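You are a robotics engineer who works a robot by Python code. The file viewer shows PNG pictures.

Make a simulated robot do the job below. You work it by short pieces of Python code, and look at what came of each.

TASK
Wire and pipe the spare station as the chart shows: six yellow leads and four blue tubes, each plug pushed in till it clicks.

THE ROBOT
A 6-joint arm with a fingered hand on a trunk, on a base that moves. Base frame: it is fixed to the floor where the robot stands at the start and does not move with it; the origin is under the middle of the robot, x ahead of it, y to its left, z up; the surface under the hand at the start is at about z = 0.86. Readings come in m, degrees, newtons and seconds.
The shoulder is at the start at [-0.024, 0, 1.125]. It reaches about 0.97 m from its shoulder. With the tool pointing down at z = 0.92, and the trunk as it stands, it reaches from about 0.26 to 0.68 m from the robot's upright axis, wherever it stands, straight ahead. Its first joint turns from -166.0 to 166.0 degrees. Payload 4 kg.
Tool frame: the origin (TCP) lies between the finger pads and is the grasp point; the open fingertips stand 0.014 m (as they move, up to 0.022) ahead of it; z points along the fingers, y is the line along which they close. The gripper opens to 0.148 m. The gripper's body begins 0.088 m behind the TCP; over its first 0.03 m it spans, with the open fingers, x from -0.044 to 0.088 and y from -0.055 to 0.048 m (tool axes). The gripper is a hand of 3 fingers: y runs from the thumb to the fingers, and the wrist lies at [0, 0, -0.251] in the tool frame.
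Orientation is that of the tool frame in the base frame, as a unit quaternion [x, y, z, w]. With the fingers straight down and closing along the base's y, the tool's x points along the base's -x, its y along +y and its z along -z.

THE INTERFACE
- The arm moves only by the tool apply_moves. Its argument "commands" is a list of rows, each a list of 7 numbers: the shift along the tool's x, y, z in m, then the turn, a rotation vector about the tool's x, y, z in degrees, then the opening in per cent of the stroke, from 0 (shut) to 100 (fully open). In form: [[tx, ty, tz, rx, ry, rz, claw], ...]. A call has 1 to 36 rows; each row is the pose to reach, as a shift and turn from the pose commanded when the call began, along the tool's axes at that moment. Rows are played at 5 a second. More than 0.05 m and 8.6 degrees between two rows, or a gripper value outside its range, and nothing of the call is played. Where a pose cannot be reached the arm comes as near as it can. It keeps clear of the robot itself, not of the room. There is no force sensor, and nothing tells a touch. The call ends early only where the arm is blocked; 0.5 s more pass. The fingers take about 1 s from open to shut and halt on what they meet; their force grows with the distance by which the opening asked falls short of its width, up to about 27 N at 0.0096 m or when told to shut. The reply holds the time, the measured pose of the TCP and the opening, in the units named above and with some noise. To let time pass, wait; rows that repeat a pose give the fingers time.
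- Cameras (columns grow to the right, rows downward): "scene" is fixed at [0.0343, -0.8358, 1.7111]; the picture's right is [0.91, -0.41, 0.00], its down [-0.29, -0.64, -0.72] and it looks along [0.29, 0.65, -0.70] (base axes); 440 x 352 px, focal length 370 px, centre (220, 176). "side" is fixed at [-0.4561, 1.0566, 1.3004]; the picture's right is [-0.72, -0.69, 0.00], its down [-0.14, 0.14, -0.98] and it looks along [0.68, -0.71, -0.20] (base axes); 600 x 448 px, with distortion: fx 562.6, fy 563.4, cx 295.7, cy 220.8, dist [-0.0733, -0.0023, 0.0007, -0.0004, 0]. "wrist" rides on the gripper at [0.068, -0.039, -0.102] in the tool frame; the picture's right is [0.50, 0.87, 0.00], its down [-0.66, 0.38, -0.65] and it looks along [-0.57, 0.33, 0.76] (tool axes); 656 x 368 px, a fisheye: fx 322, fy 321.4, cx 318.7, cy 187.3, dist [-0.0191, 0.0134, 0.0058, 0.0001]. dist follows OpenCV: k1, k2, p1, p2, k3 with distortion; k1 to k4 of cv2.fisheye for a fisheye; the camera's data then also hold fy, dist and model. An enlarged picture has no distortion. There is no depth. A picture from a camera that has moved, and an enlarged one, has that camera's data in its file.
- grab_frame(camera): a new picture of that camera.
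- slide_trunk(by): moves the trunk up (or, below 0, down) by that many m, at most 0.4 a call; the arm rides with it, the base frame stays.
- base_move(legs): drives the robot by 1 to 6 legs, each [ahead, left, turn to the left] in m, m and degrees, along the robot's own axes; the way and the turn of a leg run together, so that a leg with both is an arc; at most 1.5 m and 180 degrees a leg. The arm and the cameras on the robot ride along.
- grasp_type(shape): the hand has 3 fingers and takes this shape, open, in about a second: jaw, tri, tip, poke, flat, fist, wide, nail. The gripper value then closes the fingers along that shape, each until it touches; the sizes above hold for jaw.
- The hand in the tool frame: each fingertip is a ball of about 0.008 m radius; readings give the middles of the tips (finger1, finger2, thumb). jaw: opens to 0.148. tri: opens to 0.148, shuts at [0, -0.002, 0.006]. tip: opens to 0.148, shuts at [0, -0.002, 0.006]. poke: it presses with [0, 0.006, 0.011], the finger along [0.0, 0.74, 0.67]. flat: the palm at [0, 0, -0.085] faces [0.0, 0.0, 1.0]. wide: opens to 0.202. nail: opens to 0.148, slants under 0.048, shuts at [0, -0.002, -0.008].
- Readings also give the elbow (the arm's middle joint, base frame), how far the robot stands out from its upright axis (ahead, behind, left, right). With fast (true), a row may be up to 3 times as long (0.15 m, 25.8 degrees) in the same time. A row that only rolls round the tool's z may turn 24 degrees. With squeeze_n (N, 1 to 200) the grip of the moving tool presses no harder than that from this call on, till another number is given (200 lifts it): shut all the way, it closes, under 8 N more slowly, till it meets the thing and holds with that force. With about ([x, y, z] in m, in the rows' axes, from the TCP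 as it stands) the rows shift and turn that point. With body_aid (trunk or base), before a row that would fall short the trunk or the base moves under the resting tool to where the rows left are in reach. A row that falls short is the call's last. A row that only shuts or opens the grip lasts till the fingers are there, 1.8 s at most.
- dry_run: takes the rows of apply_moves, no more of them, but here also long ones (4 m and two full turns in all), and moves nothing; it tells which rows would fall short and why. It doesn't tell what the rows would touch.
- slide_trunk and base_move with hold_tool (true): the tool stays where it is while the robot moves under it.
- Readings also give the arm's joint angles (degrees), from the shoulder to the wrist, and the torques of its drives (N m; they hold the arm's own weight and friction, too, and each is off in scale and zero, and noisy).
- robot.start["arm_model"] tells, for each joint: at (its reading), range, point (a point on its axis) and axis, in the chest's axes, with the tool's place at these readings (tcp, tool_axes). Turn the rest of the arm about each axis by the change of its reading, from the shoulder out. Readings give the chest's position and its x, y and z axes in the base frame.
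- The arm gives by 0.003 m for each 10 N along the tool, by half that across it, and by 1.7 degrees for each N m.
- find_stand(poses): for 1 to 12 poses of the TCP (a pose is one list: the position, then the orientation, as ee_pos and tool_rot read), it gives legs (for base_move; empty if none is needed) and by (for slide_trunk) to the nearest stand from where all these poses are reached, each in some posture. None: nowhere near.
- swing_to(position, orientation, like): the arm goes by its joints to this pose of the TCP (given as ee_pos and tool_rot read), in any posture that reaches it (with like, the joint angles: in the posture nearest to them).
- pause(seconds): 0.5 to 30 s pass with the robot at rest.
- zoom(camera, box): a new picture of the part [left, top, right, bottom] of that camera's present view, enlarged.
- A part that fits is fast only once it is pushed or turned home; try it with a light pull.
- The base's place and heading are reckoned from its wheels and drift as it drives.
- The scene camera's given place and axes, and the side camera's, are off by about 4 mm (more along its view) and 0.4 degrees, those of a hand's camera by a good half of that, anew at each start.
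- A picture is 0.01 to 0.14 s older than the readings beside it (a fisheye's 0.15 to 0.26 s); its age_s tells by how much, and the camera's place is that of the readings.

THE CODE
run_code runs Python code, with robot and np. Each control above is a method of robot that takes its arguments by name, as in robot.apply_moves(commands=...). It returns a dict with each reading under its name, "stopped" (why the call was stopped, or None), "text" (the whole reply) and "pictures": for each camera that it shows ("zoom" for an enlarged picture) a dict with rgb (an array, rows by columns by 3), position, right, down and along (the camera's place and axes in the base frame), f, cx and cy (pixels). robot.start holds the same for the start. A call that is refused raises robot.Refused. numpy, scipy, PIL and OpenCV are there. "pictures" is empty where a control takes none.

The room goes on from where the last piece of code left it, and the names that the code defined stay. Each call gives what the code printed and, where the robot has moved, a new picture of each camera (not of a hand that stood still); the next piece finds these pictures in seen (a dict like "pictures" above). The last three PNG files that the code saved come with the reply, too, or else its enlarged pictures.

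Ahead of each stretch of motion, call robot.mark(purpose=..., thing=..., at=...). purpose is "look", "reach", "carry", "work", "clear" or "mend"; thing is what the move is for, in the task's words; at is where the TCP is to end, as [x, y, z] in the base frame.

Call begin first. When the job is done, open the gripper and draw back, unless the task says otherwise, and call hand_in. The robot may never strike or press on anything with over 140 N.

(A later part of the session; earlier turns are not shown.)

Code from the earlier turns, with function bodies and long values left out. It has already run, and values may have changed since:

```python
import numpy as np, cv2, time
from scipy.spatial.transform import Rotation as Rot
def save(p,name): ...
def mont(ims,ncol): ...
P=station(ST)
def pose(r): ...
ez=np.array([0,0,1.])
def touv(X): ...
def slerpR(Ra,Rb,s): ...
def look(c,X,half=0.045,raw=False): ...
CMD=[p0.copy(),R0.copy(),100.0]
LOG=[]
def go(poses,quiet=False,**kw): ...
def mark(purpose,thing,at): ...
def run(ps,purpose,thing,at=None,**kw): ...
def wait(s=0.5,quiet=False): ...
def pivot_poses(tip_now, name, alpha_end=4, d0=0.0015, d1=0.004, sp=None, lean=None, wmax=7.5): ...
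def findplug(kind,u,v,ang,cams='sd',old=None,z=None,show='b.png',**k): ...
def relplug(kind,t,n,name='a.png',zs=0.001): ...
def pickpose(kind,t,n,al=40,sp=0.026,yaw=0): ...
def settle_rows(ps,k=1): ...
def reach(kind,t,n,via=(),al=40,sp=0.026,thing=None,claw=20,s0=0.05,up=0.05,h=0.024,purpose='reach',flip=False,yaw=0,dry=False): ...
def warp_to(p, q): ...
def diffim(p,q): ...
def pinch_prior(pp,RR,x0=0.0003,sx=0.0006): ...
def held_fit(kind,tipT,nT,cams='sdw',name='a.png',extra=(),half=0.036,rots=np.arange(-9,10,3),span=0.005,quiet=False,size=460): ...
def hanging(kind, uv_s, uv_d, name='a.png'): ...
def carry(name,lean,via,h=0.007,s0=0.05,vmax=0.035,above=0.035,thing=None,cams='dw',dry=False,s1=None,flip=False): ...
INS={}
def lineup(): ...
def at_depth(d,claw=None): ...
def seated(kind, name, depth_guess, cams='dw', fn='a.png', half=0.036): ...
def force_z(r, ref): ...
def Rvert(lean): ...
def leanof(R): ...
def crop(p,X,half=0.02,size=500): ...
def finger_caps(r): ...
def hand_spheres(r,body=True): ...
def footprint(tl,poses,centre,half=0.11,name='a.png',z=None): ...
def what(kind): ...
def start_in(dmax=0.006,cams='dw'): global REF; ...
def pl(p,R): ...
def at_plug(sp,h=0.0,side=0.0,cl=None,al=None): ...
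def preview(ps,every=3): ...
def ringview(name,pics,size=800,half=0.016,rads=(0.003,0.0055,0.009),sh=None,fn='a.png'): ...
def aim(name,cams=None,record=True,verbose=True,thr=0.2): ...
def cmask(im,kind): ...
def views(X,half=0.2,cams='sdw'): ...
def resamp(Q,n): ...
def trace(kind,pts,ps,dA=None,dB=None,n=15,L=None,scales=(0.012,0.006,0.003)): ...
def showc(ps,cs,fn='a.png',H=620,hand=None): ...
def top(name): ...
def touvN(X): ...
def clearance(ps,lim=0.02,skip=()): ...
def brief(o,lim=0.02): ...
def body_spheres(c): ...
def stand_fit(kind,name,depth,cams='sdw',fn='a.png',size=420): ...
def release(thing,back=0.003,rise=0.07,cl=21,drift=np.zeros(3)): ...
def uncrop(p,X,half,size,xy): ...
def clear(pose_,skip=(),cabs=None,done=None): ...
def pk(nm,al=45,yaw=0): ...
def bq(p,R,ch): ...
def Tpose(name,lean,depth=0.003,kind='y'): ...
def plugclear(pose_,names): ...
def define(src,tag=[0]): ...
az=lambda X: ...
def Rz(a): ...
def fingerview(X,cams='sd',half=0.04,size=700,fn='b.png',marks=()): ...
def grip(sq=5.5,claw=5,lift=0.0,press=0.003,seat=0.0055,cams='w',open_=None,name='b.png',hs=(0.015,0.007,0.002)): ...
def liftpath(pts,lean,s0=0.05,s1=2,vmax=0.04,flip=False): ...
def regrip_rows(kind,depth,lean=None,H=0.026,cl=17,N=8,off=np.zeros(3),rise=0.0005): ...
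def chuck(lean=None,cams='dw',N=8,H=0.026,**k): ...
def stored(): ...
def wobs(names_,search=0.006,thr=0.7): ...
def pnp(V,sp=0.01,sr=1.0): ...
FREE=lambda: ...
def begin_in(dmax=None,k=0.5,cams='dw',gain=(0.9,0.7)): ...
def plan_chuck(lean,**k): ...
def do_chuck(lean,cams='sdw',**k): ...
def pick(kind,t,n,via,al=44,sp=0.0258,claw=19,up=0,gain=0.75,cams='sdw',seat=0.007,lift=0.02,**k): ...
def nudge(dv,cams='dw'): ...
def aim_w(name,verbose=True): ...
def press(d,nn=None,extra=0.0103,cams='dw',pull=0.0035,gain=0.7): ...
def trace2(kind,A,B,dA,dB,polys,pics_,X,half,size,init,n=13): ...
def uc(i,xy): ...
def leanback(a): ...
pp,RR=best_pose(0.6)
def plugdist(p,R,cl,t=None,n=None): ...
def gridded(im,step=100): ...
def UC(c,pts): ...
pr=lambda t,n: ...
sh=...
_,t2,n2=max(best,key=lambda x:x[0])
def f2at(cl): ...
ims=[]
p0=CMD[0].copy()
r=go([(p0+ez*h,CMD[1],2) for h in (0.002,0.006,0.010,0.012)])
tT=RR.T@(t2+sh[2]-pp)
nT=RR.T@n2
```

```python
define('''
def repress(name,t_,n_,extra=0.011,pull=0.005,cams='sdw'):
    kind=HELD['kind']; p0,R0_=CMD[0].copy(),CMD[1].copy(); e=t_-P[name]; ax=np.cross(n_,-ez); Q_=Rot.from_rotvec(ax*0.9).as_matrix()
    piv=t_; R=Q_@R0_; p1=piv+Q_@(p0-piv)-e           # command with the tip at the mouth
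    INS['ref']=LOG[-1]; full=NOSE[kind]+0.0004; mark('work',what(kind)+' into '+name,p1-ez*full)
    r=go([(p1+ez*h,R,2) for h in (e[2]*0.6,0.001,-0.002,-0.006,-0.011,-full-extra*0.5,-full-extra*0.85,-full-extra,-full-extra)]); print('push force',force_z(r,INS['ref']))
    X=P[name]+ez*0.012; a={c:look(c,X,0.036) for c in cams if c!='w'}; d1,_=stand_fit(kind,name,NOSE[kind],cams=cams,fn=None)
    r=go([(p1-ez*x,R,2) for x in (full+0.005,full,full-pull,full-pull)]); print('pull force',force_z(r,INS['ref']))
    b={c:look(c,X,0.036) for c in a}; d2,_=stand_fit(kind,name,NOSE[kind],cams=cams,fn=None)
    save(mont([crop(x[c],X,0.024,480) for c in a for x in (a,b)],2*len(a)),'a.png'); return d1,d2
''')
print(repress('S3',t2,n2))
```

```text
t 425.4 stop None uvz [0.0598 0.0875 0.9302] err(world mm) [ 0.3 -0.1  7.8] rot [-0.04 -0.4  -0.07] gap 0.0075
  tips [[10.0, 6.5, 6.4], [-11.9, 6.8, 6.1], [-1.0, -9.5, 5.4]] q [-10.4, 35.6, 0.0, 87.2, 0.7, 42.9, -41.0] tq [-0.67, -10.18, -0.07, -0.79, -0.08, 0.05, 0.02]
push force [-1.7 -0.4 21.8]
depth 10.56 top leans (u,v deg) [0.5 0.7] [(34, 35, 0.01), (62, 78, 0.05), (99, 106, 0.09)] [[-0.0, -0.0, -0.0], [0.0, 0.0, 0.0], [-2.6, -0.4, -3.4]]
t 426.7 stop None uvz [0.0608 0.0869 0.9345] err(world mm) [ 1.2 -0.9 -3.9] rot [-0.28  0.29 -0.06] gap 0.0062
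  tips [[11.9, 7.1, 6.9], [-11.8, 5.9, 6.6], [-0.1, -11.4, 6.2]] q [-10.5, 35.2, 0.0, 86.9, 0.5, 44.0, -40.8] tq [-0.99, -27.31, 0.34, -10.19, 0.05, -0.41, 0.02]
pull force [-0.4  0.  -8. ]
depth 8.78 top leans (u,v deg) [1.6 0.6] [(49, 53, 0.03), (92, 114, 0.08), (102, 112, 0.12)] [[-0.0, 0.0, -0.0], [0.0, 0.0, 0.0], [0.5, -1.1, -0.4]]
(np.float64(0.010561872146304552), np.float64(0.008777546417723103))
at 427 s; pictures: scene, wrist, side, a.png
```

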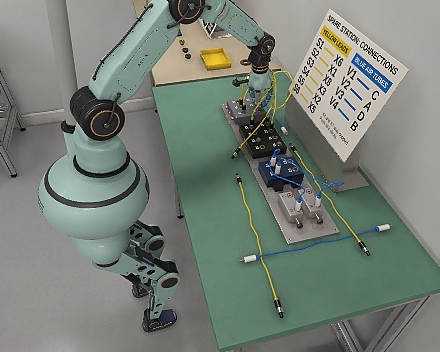

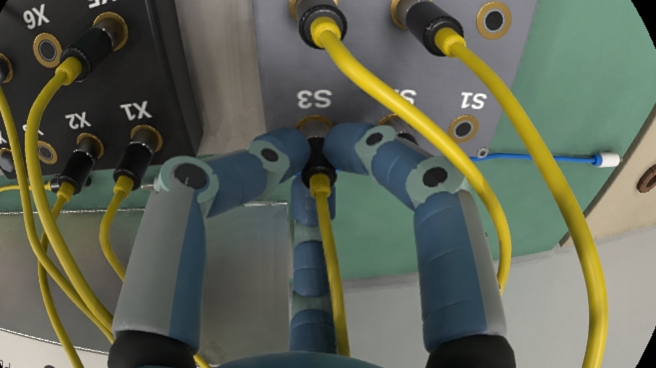

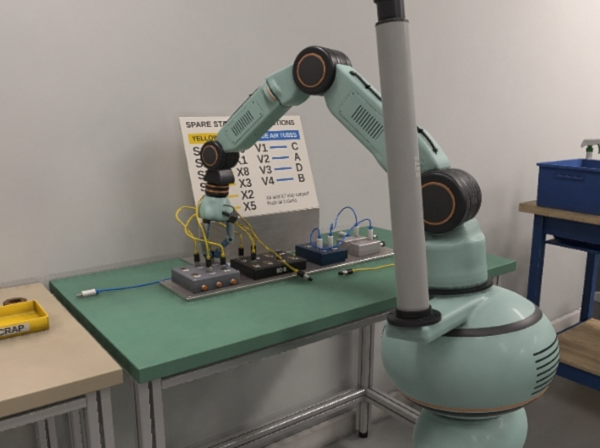

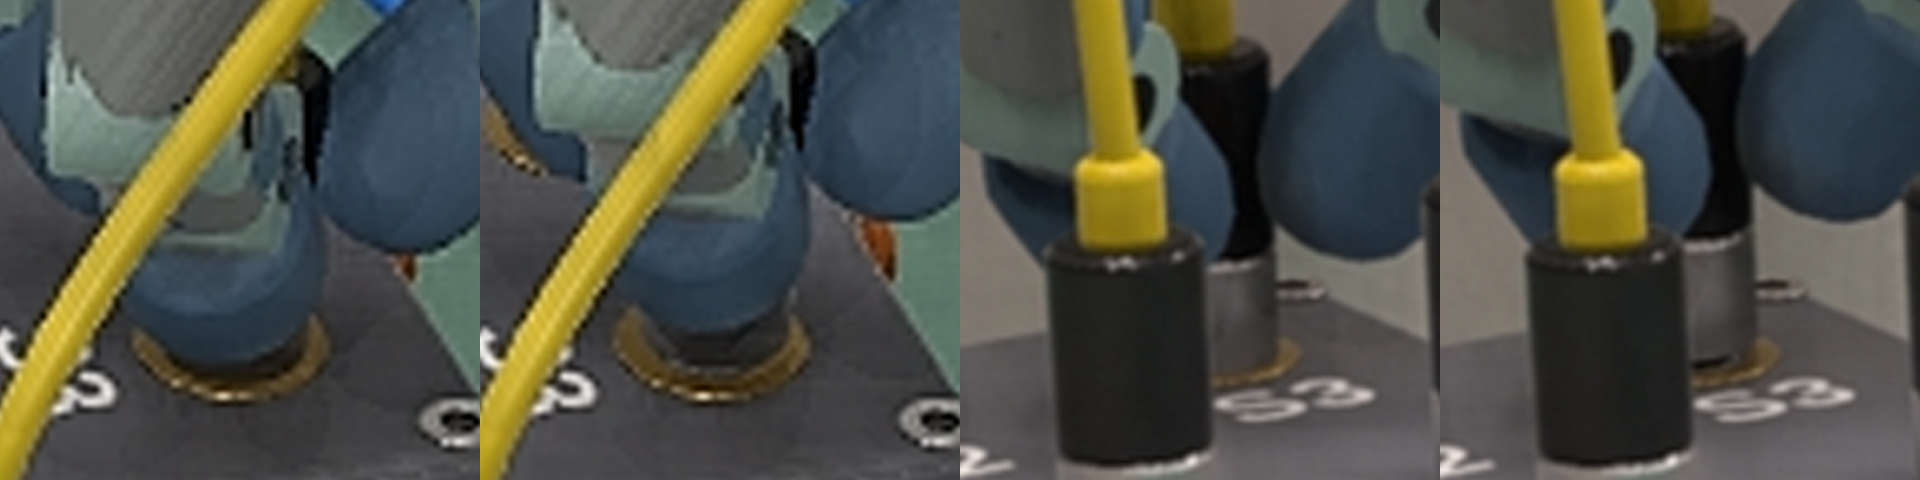

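```python
prev=None
for i,r_ in enumerate(LOG):
    p_,R_=pose(r_)
    if R_[2,2]<-0.98 and p_[2]<0.97:
        nm=min(P,key=lambda k:np.linalg.norm((P[k]-p_)[:2])); ft=np.array(r_['fingertips'])
        if abs(ft[0,0])>0.0145: ref_=r_; print(); 
        try: f_=force_z(r_,ref_)
        except Exception as e: f_=None
        print(nm,r_['time_s'],'z-sock %.1f'%((p_[2]-P[nm][2])*1000),'x1 %.1f'%(ft[0,0]*1000),f_,np.round(r_['joint torques'],1)[[1,3]])
```

```text
V3 57.0 z-sock 39.3 x1 11.5 None [-19.8  -6.2]
V3 57.5 z-sock 39.1 x1 12.2 None [-21.1  -5.9]

V3 84.7 z-sock 39.7 x1 18.0 [0. 0. 0.] [-21.9  -6.2]
V3 86.0 z-sock 39.3 x1 11.8 [ 0.4  0.1 -1.4] [-22.4  -6.7]
V3 87.1 z-sock 35.7 x1 11.8 [-0.   0.8  5.2] [-18.5  -5. ]
V3 88.3 z-sock 29.2 x1 11.8 [-1.2  0.6 11.6] [-15.4  -3.2]
V3 89.0 z-sock 28.2 x1 11.8 [-0.9  0.2 13.6] [-14.1  -2.5]
V3 89.6 z-sock 27.9 x1 11.8 [-1.4  0.4 18.8] [-11.3  -1.1]
V3 90.7 z-sock 29.0 x1 11.8 [ 0.3  0.3 -8. ] [-26.1  -8.9]

D 107.4 z-sock 42.1 x1 18.2 [0. 0. 0.] [-22.4  -6.8]
D 109.1 z-sock 42.1 x1 11.0 [-0.3  0.2 -1.2] [-23.2  -7.3]
D 110.7 z-sock 28.5 x1 11.0 [-1.4 -1.5 16.6] [-13.1  -1.2]
D 111.8 z-sock 32.5 x1 11.0 [-1.2  0.7 -9.2] [-28.3 -10.3]

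V4 134.9 z-sock 40.9 x1 18.3 [0. 0. 0.] [-21.2  -6.3]
V4 136.4 z-sock 41.5 x1 12.2 [ 0.1 -0.3 -2.1] [-22.5  -6.8]
V4 137.9 z-sock 29.0 x1 12.0 [-1.1 -0.3 19.9] [-10.2  -0.4]
V4 139.8 z-sock 31.9 x1 12.0 [  0.6  -0.4 -10.7] [-27.3  -9.4]

B 157.5 z-sock 42.7 x1 18.2 [0. 0. 0.] [-24.5  -7.1]
B 158.9 z-sock 42.2 x1 11.5 [ 0.2 -0.1 -1.2] [-25.5  -7.2]
B 160.4 z-sock 30.8 x1 12.0 [-0.4 -1.2 17.4] [-12.7  -1.1]
B 161.3 z-sock 30.9 x1 12.0 [-0. -2. -5.] [-28.3  -8.1]

X1 180.5 z-sock 39.9 x1 17.9 [0. 0. 0.] [-25.2  -7. ]
X1 182.2 z-sock 40.0 x1 7.8 [ 0.1  0.3 -0.1] [-24.8  -7.3]

X1 211.1 z-sock 39.7 x1 17.8 [0. 0. 0.] [-24.8  -6.7]
X1 212.4 z-sock 39.3 x1 11.8 [ 0.4 -0.3 -0.8] [-25.8  -6.5]
X1 213.9 z-sock 28.4 x1 11.4 [-0.2 -0.6 13. ] [-16.1  -2.3]
X1 215.2 z-sock 30.6 x1 12.2 [ -0.6  -0.  -11. ] [-32.  -10.9]

S2 233.6 z-sock 38.2 x1 18.1 [0. 0. 0.] [-25.3  -6.9]
S2 235.3 z-sock 38.1 x1 11.9 [ 0.1  0.7 -2.1] [-26.8  -7.7]
S2 236.8 z-sock 29.4 x1 11.9 [-1.5  1.2 12.8] [-16.   -2.6]
S2 238.0 z-sock 30.8 x1 11.9 [ -2.    1.1 -10.6] [-33.8 -11.2]

X5 262.9 z-sock 38.7 x1 16.4 [0. 0. 0.] [-19.   -6.1]
X5 264.4 z-sock 38.3 x1 11.8 [ 0.   0.8 -1. ] [-19.8  -6.1]
X5 266.1 z-sock 28.4 x1 11.8 [-1.1  0.3 18.6] [-10.   -1.3]
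X5 267.4 z-sock 31.0 x1 13.1 [-0.5 -0.  -9.6] [-24.1  -8.8]

S6 285.8 z-sock 39.6 x1 18.2 [0. 0. 0.] [-19.3  -6.9]
S6 287.4 z-sock 39.4 x1 12.0 [0.5 0.2 1.1] [-20.1  -5.4]
S6 289.0 z-sock 28.4 x1 12.0 [-0.9  0.5 18.2] [-10.9  -1.1]
S6 290.3 z-sock 31.6 x1 12.0 [-0.2  0.4 -8.3] [-24.3  -8.9]

S5 318.2 z-sock 40.2 x1 18.5 [0. 0. 0.] [-20.2  -6. ]
S5 320.3 z-sock 41.9 x1 11.6 [-0.2 -0.9 -2.1] [-21.2  -7. ]
S5 321.9 z-sock 30.6 x1 12.5 [-2.6 -0.5 16.5] [-11.8  -2.2]
S5 323.9 z-sock 33.5 x1 12.2 [ -0.7   0.1 -10.9] [-26.1  -9.7]

X2 344.6 z-sock 38.1 x1 17.4 [0. 0. 0.] [-20.6  -6.3]
X2 346.0 z-sock 37.6 x1 8.9 [-0.1 -0.5 -1. ] [-21.5  -6.5]
X2 347.6 z-sock 28.1 x1 8.8 [-1.2 -1.  19.6] [-10.   -0.9]
X2 348.5 z-sock 30.2 x1 9.0 [ 0.2 -1.4 -8.2] [-25.2  -8.7]

S3 372.8 z-sock 38.3 x1 17.5 [0. 0. 0.] [-22.8  -7.4]
S3 374.6 z-sock 38.0 x1 8.7 [ 0.4  0.6 -0.1] [-22.2  -7.7]

S3 388.1 z-sock 37.4 x1 17.2 [0. 0. 0.] [-21.2  -6.7]

S3 388.6 z-sock 37.5 x1 18.1 [0. 0. 0.] [-21.4  -6.4]
S3 404.0 z-sock 33.1 x1 13.9 [ 0.8  0.2 -1.8] [-21.8  -7. ]
S3 405.1 z-sock 33.8 x1 11.7 [ 1.1  0.9 -2.9] [-23.2  -6.6]
S3 406.4 z-sock 31.8 x1 11.7 [-0.2  0.4  5.4] [-17.5  -5.2]
S3 408.2 z-sock 15.3 x1 7.9 [-3.6 -4.4  3.9] [-19.6  -7.2]
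S3 410.4 z-sock 25.4 x1 9.9 [-3.4 -3.3 -1.2] [-22.2  -8.9]

S3 412.9 z-sock 33.1 x1 18.6 [0. 0. 0.] [-23.8  -7.6]

S3 413.5 z-sock 33.2 x1 18.6 [0. 0. 0.] [-23.4  -7.9]

S3 414.6 z-sock 33.5 x1 18.6 [0. 0. 0.] [-24.2  -8.4]
S3 416.4 z-sock 33.9 x1 12.3 [-1.2  0.2  1.2] [-24.   -8.3]
S3 417.3 z-sock 33.6 x1 12.3 [-0.5  0.7  5.7] [-21.5  -6.3]
S3 419.1 z-sock 26.4 x1 11.0 [ 0.8 -0.7 24.1] [-10.2  -0. ]
S3 421.0 z-sock 30.1 x1 12.7 [ 1.4 -0.7 -4. ] [-26.2  -9.3]
S3 421.6 z-sock 31.6 x1 12.7 [ 0.6 -0.2 -4.2] [-26.6  -9.5]
S3 423.3 z-sock 45.9 x1 12.7 [0.3 0.5 2.7] [-22.1  -7.7]
S3 425.4 z-sock 25.7 x1 10.0 [-1.5  0.1 24.6] [-10.2  -0.8]
S3 426.7 z-sock 30.0 x1 11.9 [-0.2  0.5 -5.3] [-27.3 -10.2]
at 427 s; pictures: none, as the robot has not moved
```

```python
define('''
def depth_now(name,d0,kind='y',c='d'):
    # axial position of the plug from a fixed camera: the bright line between nut and body
    X=P[name]+ez*0.016; p=look(c,X,0.03); im=crop(p,X,0.02,400); return im
''')
ims=[depth_now('S3',0)]; p0=CMD[0].copy(); mark('work','yellow lead plug into S3',p0-ez*0.008)
for dz in (0.0035,0.0065,0.0095):
    r=go([(p0-ez*dz,CMD[1],2)],quiet=True); d_,_=stand_fit('y','S3',0.0095,cams='sdw',fn=None)
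    print('cmd -%.1f'%(dz*1000),'z %.1f'%((r['ee_pos'][2]-P['S3'][2])*1000),force_z(r,INS['ref']),np.round(r['joint torques'],1)[[1,3]]); ims.append(depth_now('S3',0))
save(mont(ims,4),'a.png')
```

```text
depth 8.42 top leans (u,v deg) [2.4 0.7] [(53, 56, 0.02), (84, 103, 0.08), (102, 111, 0.12)] [[-0.0, -0.0, -0.0], [0.0, 0.0, 0.0], [-0.5, -1.0, -2.0]]
cmd -3.5 z 29.8 [-1.  -0.5 -0.2] [-23.3  -7.5]
depth 8.43 top leans (u,v deg) [2.4 0.9] [(52, 55, 0.01), (81, 99, 0.02), (104, 114, 0.07)] [[-0.0, 0.0, 0.0], [0.0, 0.0, -0.0], [-1.3, -0.4, -1.5]]
cmd -6.5 z 30.1 [ 0.2 -0.3  6.4] [-19.   -4.9]
depth 8.43 top leans (u,v deg) [2.  1.1] [(42, 45, 0.01), (76, 98, 0.02), (100, 114, 0.08)] [[-0.0, 0.0, -0.0], [0.0, 0.0, 0.0], [-1.8, -0.5, -2.6]]
cmd -9.5 z 29.7 [-1.2 -0.6 12.1] [-15.7  -3.8]
at 429 s; pictures: scene, wrist, side, a.png
```

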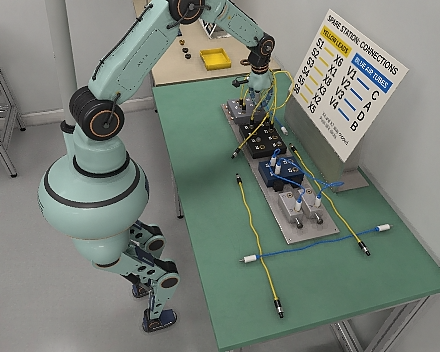

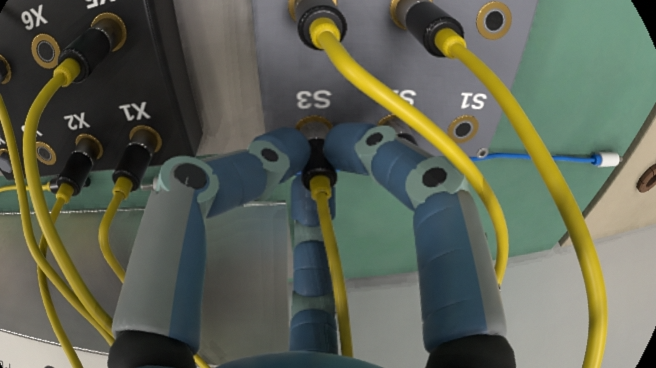

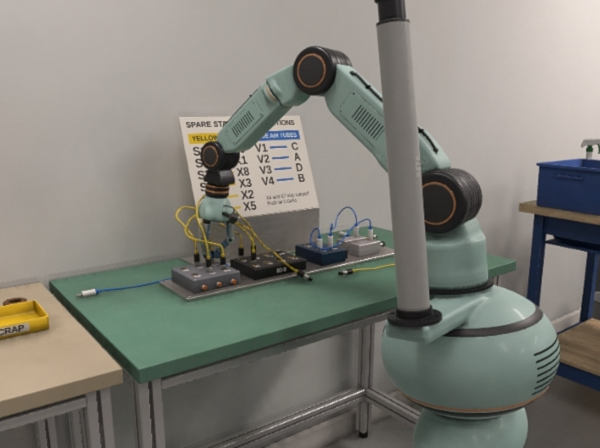

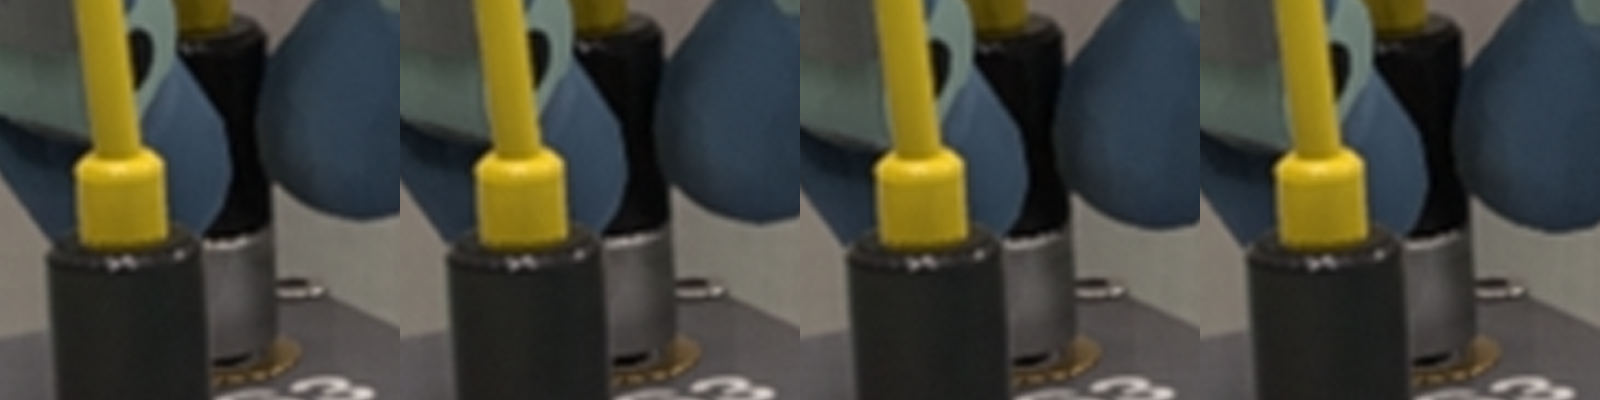

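```python
ims=[]
for dz in (0.011,0.0122,0.0134,0.0146):
    r=go([(p0-ez*dz,CMD[1],2)],quiet=True); d_,_=stand_fit('y','S3',0.0095,cams='sdw',fn=None)
    print('cmd -%.1f'%(dz*1000),'z %.1f'%((r['ee_pos'][2]-P['S3'][2])*1000),force_z(r,INS['ref']),np.round(r['joint torques'],1)[[1,3]]); ims.append(depth_now('S3',0))
    if d_>0.0102: break
save(mont(ims,len(ims)),'a.png')
```

```text
depth 9.44 top leans (u,v deg) [1.2 1.2] [(44, 46, 0.03), (70, 86, 0.02), (102, 110, 0.07)] [[-0.0, 0.0, -0.0], [0.0, 0.0, 0.0], [-1.7, -0.1, -2.5]]
cmd -11.0 z 28.5 [-0.6 -0.9 13.1] [-14.6  -3.7]
depth 10.36 top leans (u,v deg) [1.3 1.1] [(41, 44, 0.02), (67, 82, 0.01), (103, 110, 0.06)] [[-0.0, 0.0, 0.0], [0.0, 0.0, 0.0], [-2.2, -0.1, -2.8]]
cmd -12.2 z 26.3 [-0.9 -0.4 12.1] [-16.   -3.5]
at 430 s; pictures: scene, wrist, side, a.png
```

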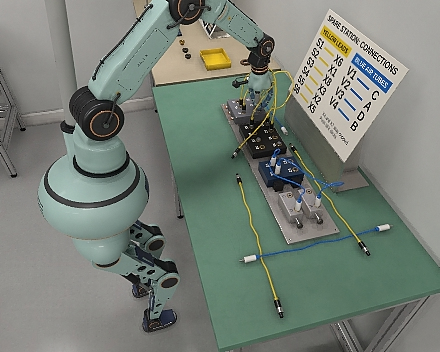

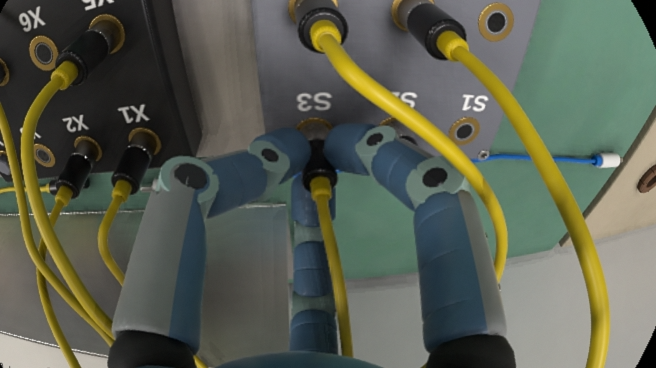

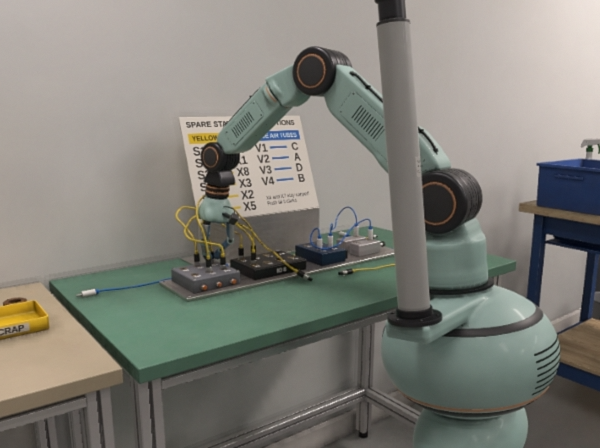

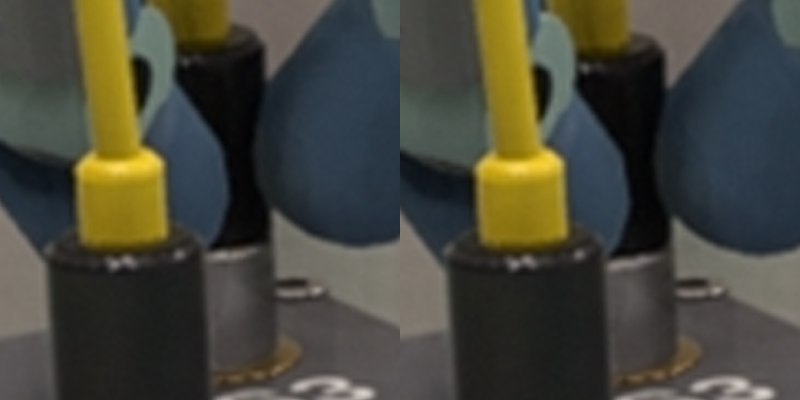

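```python
ph=CMD[0]+ez*0.0053      # command for about zero force at home
R_=CMD[1].copy(); mark('mend','yellow lead plug in S3',ph+ez*0.017)
r=go([(ph+ez*h,R_,2) for h in (0.0,0.005,0.010,0.014,0.016)],squeeze_n=26); wait(0.5,True)
three(L3(0,0,22),0.036,'b.png'); refit3(P['S3']+ez*0.005,-ez,rngs=(0.002,0.0012,0.0008,0.0005,0.0004),plugs=('S5',))
tT=RR.T@(t2+sh[2]-pp); nT=RR.T@n2; print('axis at tips plane',((tT-nT*(tT[2]-0.006)/nT[2])*1000).round(1),'s',((tT[2]-0.006)/nT[2]*1000).round(1),nT.round(2))
```

```text
t 431.3 stop None uvz [0.0604 0.088  0.9472] err(world mm) [ 1.   0.2 -0.3] rot [-0.13  0.01 -0.17] gap 0.0049
  tips [[11.7, 7.1, 6.8], [-11.8, 5.9, 6.6], [0.5, -10.7, 6.3]] q [-10.5, 34.2, 0.0, 86.4, 0.5, 45.4, -40.7] tq [-1.08, -20.72, -0.25, -6.14, 0.05, -0.07, 0.05]
tip-socket [0.3 0.7 4.1] tilt 1.5 top az 24.5 [(78, 81, 0.02), (87, 87, 0.02), (117, 122, 0.08)] [[-0.0, 0.0, -0.0], [0.0, 0.0, 0.0], [-1.0, -1.0, -1.4]]
axis at tips plane [-0.7  2.5  6. ] s 34.4 [ 0.07 -0.13  0.99]
at 432 s; pictures: scene, wrist, side, b.png, a.png
```

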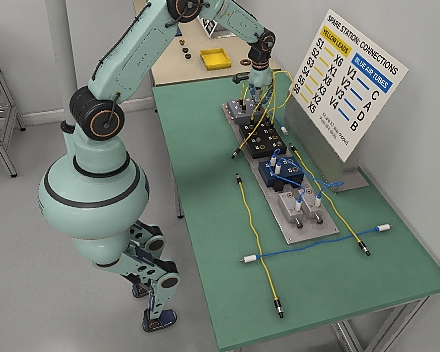

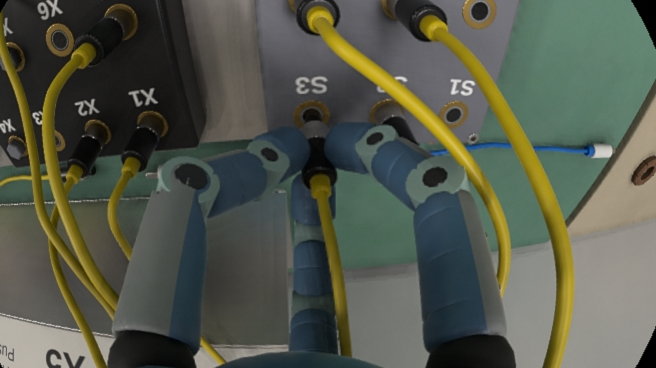

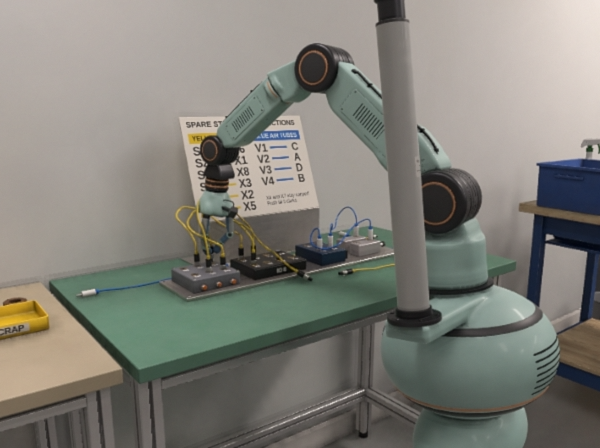

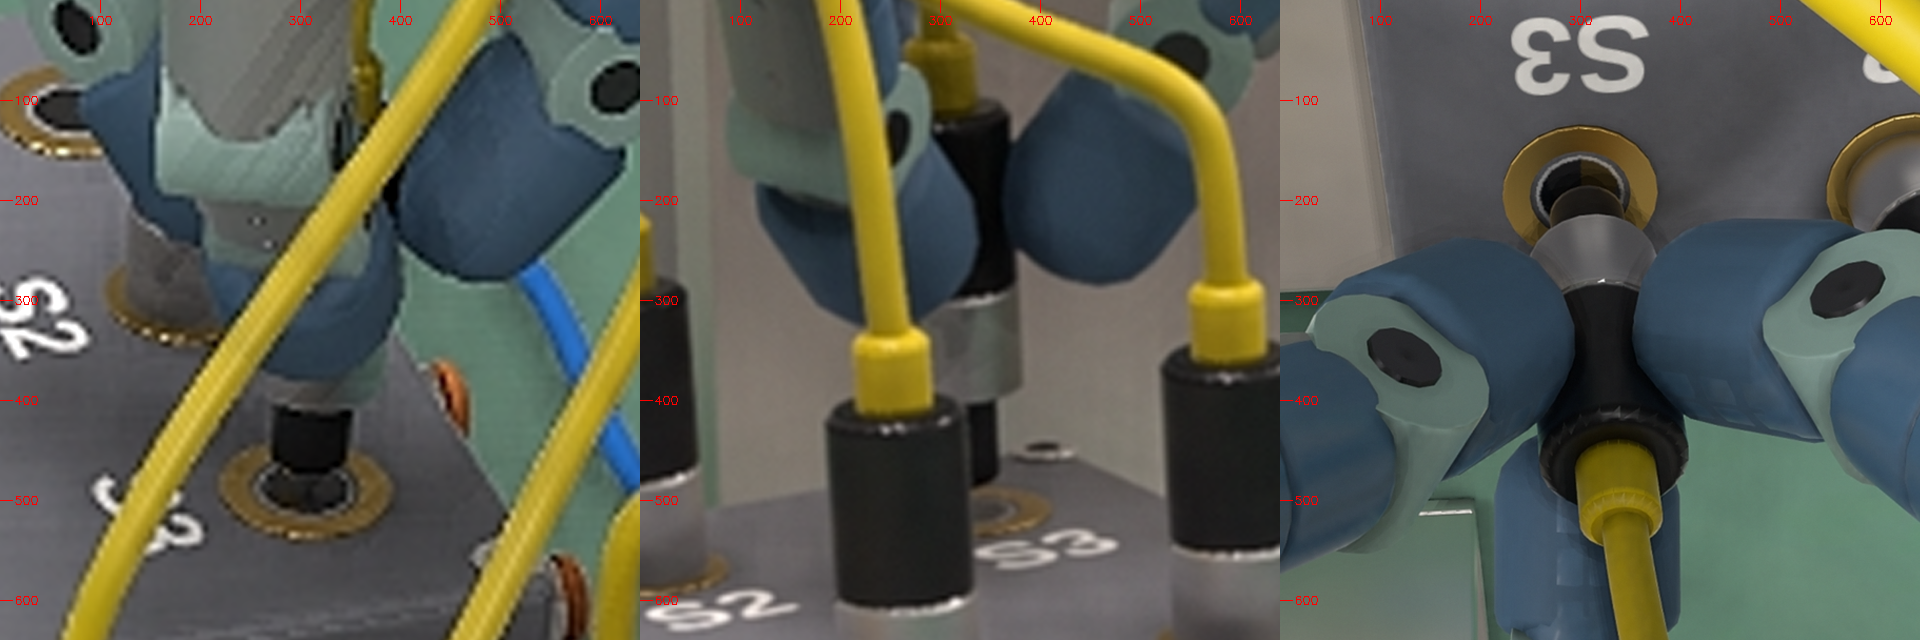

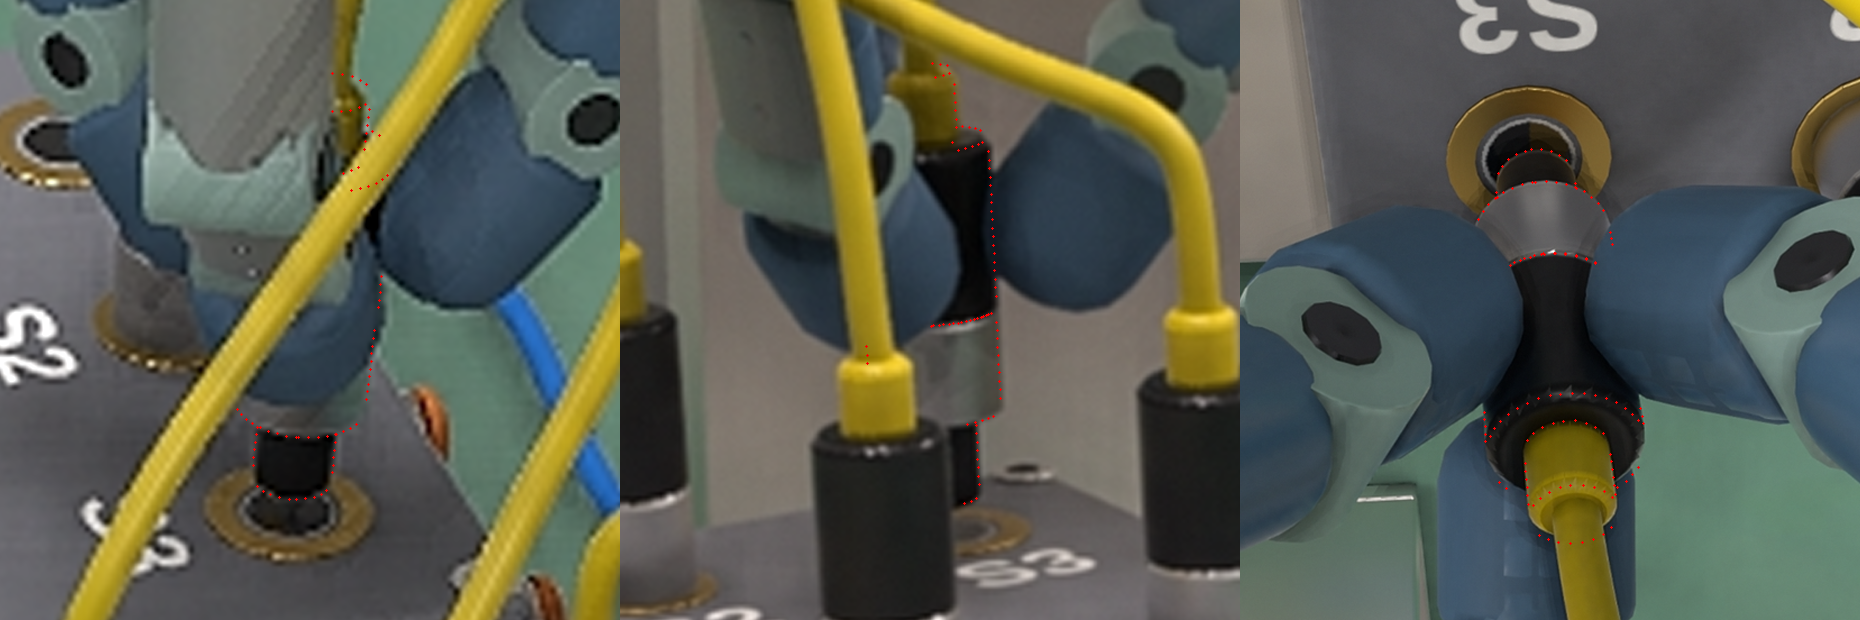

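```python
p0,R0_=CMD[0].copy(),CMD[1].copy(); e=t2-P['S3']; Q_=Rot.from_rotvec(np.cross(n2,-ez)*0.6).as_matrix(); R_=Q_@R0_; p1=t2+Q_@(p0-t2)-e
INS['ref']=LOG[-1]; full=0.0104; ph=p1-ez*full; mark('work','yellow lead plug into S3',ph)
r=go([(p1+ez*h,R_,2) for h in (0.002,0.0,-0.003,-0.008,-0.014,-0.020,-0.0245,-0.0268,-0.0268)]); print('push',force_z(r,INS['ref']),'z %.1f'%((r['ee_pos'][2]-P['S3'][2])*1000))
stand_fit('y','S3',0.0104,cams='sdw',fn=None); ims=[depth_now('S3',0)]
r=go([(ph+ez*h,R_,2) for h in (-0.010,-0.004,0.0)],quiet=True); stand_fit('y','S3',0.0104,cams='sdw',fn=None); print('neutral',force_z(r,INS['ref']),'z %.1f'%((r['ee_pos'][2]-P['S3'][2])*1000),np.round(r['joint torques'],1)[[1,3]])
ims.append(depth_now('S3',0)); save(mont(ims,2),'a.png')
```

```text
t 434.0 stop None uvz [0.058  0.0865 0.9248] err(world mm) [-0.6 -0.1  8.3] rot [ 0.03 -0.35 -0.11] gap 0.0071
  tips [[11.9, 7.0, 6.6], [-11.8, 5.9, 6.6], [-0.6, -8.8, 5.6]] q [-10.3, 35.6, 0.0, 88.5, 1.0, 40.7, -41.3] tq [-0.92, -10.58, -0.02, -1.4, 0.06, 0.14, 0.02]
push [-1.5 -1.2 18.3] z 20.3
depth 10.79 top leans (u,v deg) [0.2 1. ] [(44, 48, 0.01), (62, 66, 0.1), (101, 118, 0.09)] [[-0.0, 0.0, 0.0], [0.0, 0.0, 0.0], [-2.9, -1.0, -3.2]]
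depth 9.39 top leans (u,v deg) [-0.1  0.7] [(47, 49, 0.03), (62, 89, 0.02), (98, 110, 0.12)] [[-0.0, 0.0, -0.0], [0.0, 0.0, 0.0], [1.5, -1.1, -0.3]]
neutral [  1.1   0.4 -10.6] z 24.0 [-27.1  -9.6]
at 435 s; pictures: scene, wrist, side, a.png
```

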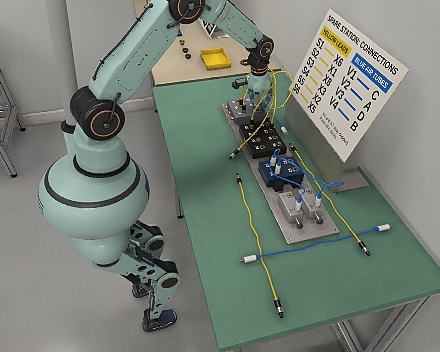

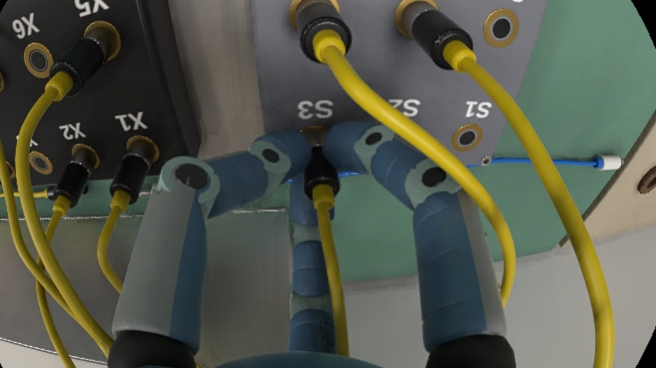

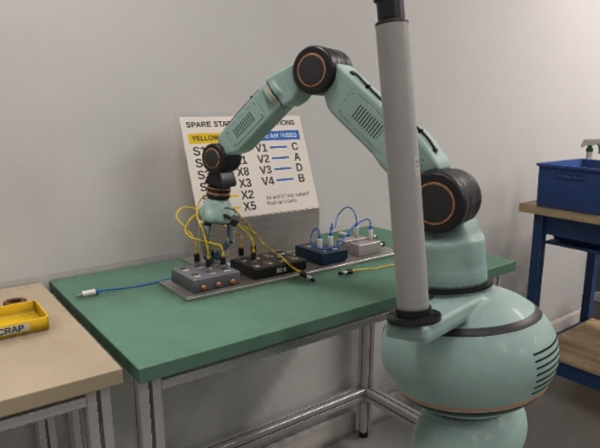

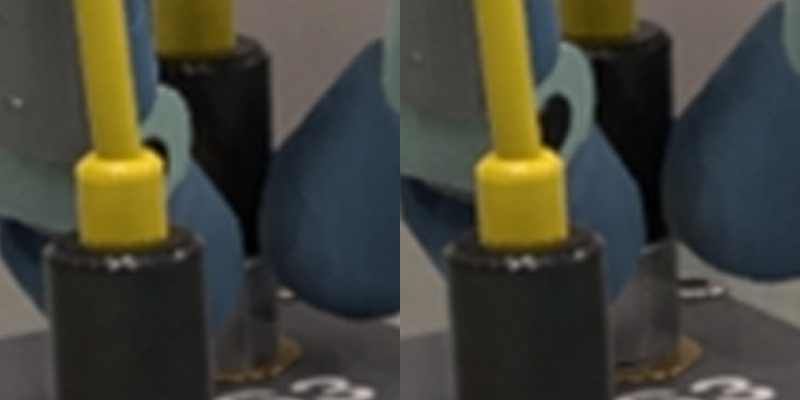

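```python
RE=Rvert(240); g=np.array([0,0.001,0.006]); pn=CMD[0]-ez*0.004; R_=CMD[1].copy(); X0=pn+R_@g; Xs=L3(-0.8,0,42.0)
ps=[(pn,R_,2),(pn,R_,16),(pn,R_,16)]
for f_ in (0.35,0.75,1.0):
    R=slerpR(R_,RE,f_); ps.append((X0+(Xs-X0)*f_-R@g,R,16))
r=run(ps,'mend','yellow lead plug in S3',quiet=True); INS['ref']=LOG[-1]; pS=CMD[0].copy()
r=go([(pS,RE,2)]*2,squeeze_n=20)
three(L3(0,0,28),0.036,'b.png')
```

```text
rows 6 margin 58 maxstep 6 err 0.0000 q end [-11.  38.  79.  -2.  56. -39.] min|q6| 41
t 439.7 stop None uvz [0.0611 0.0883 0.9504] err(world mm) [ 0.2 -0.9 -2.1] rot [-0.08 -0.22 -0.06] gap 0.006
  tips [[10.0, 3.8, 4.9], [-10.2, 5.1, 5.9], [-0.5, -6.8, 4.1]] q [-11.4, 37.8, 0.0, 78.6, -2.0, 55.9, -38.4] tq [-1.43, -26.02, -0.09, -9.32, -0.04, -0.25, 0.12]
at 440 s; pictures: scene, wrist, side, b.png
```

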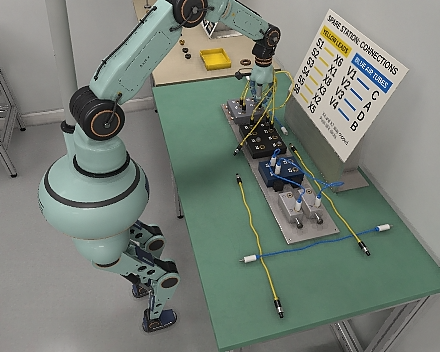

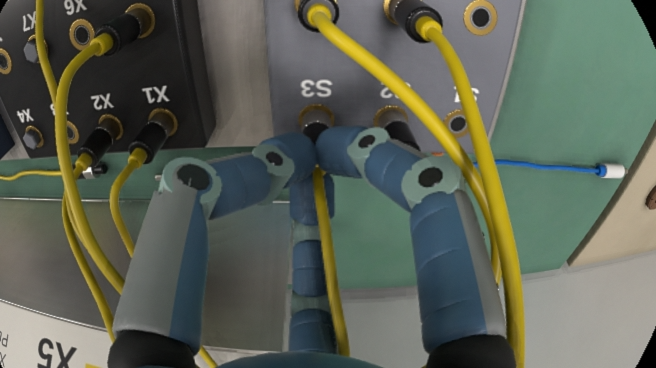

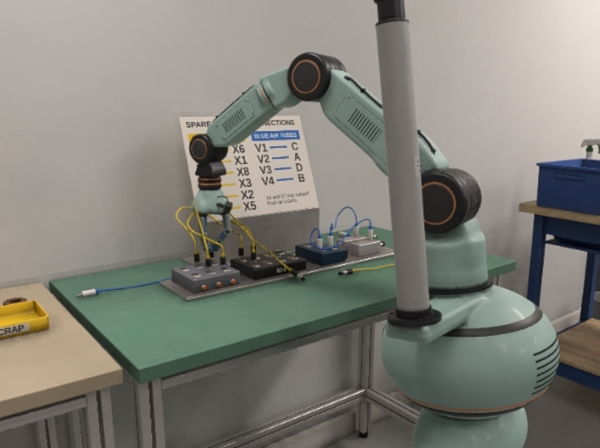

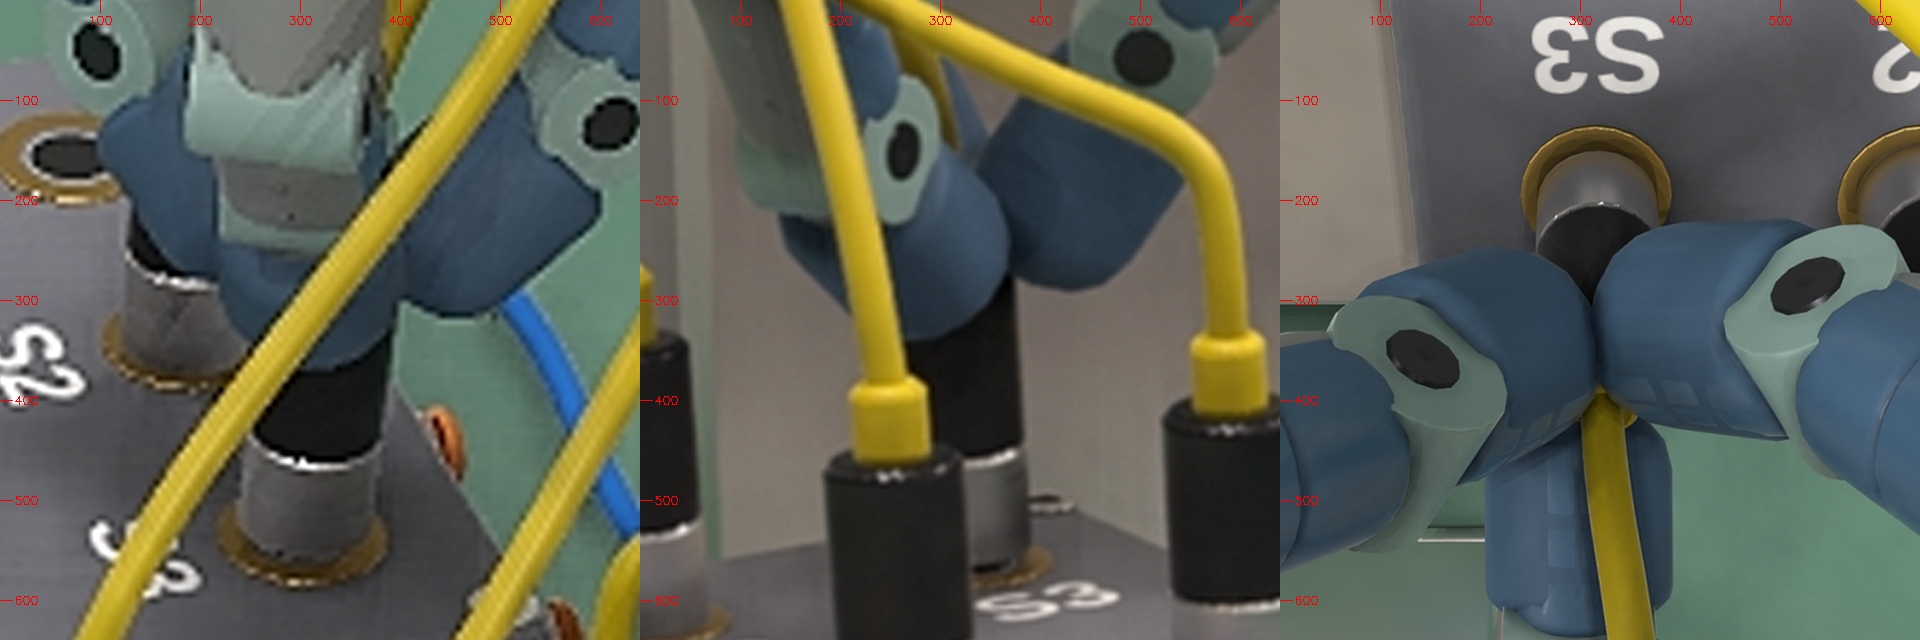

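```python
mark('work','yellow lead plug into S3',pS-ez*0.004)
r=go([(pS-ez*h,RE,2) for h in (0.003,0.008,0.014,0.019,0.023,0.023)]); print('push',force_z(r,INS['ref']),'z %.1f'%((r['ee_pos'][2]-P['S3'][2])*1000))
stand_fit('y','S3',0.0104,cams='sdw',fn=None)
ims=[]
for nm in ('S3','S6','S2','X5'):
    for c in 'sd':
        X=P[nm]+ez*0.006; ims.append(crop(look(c,X,0.02),X,0.016,440))
save(mont([ims[i] for i in (0,2,4,6,1,3,5,7)],4),'b.png')
```

```text
t 441.3 stop None uvz [0.0611 0.0904 0.9469] err(world mm) [ 0.5  1.2 17.4] rot [ 0.38 -0.99 -0.06] gap 0.0084
  tips [[9.4, 3.3, 3.7], [-9.3, 2.6, 5.1], [0.3, -8.4, 3.8]] q [-11.4, 38.4, 0.0, 78.5, -1.6, 54.8, -38.5] tq [0.0, -4.36, -0.12, 2.67, -0.05, -0.16, 0.07]
push [ 0.7  1.  36.2] z 42.4
depth 9.72 top leans (u,v deg) [2.8 2.1] [(64, 65, 0.01), (63, 93, 0.09), (35, 67, 0.05)] [[-0.0, 0.0, 0.0], [0.0, 0.0, -0.0], [-0.3, -1.1, -0.1]]
at 441 s; pictures: scene, wrist, side, b.png
```

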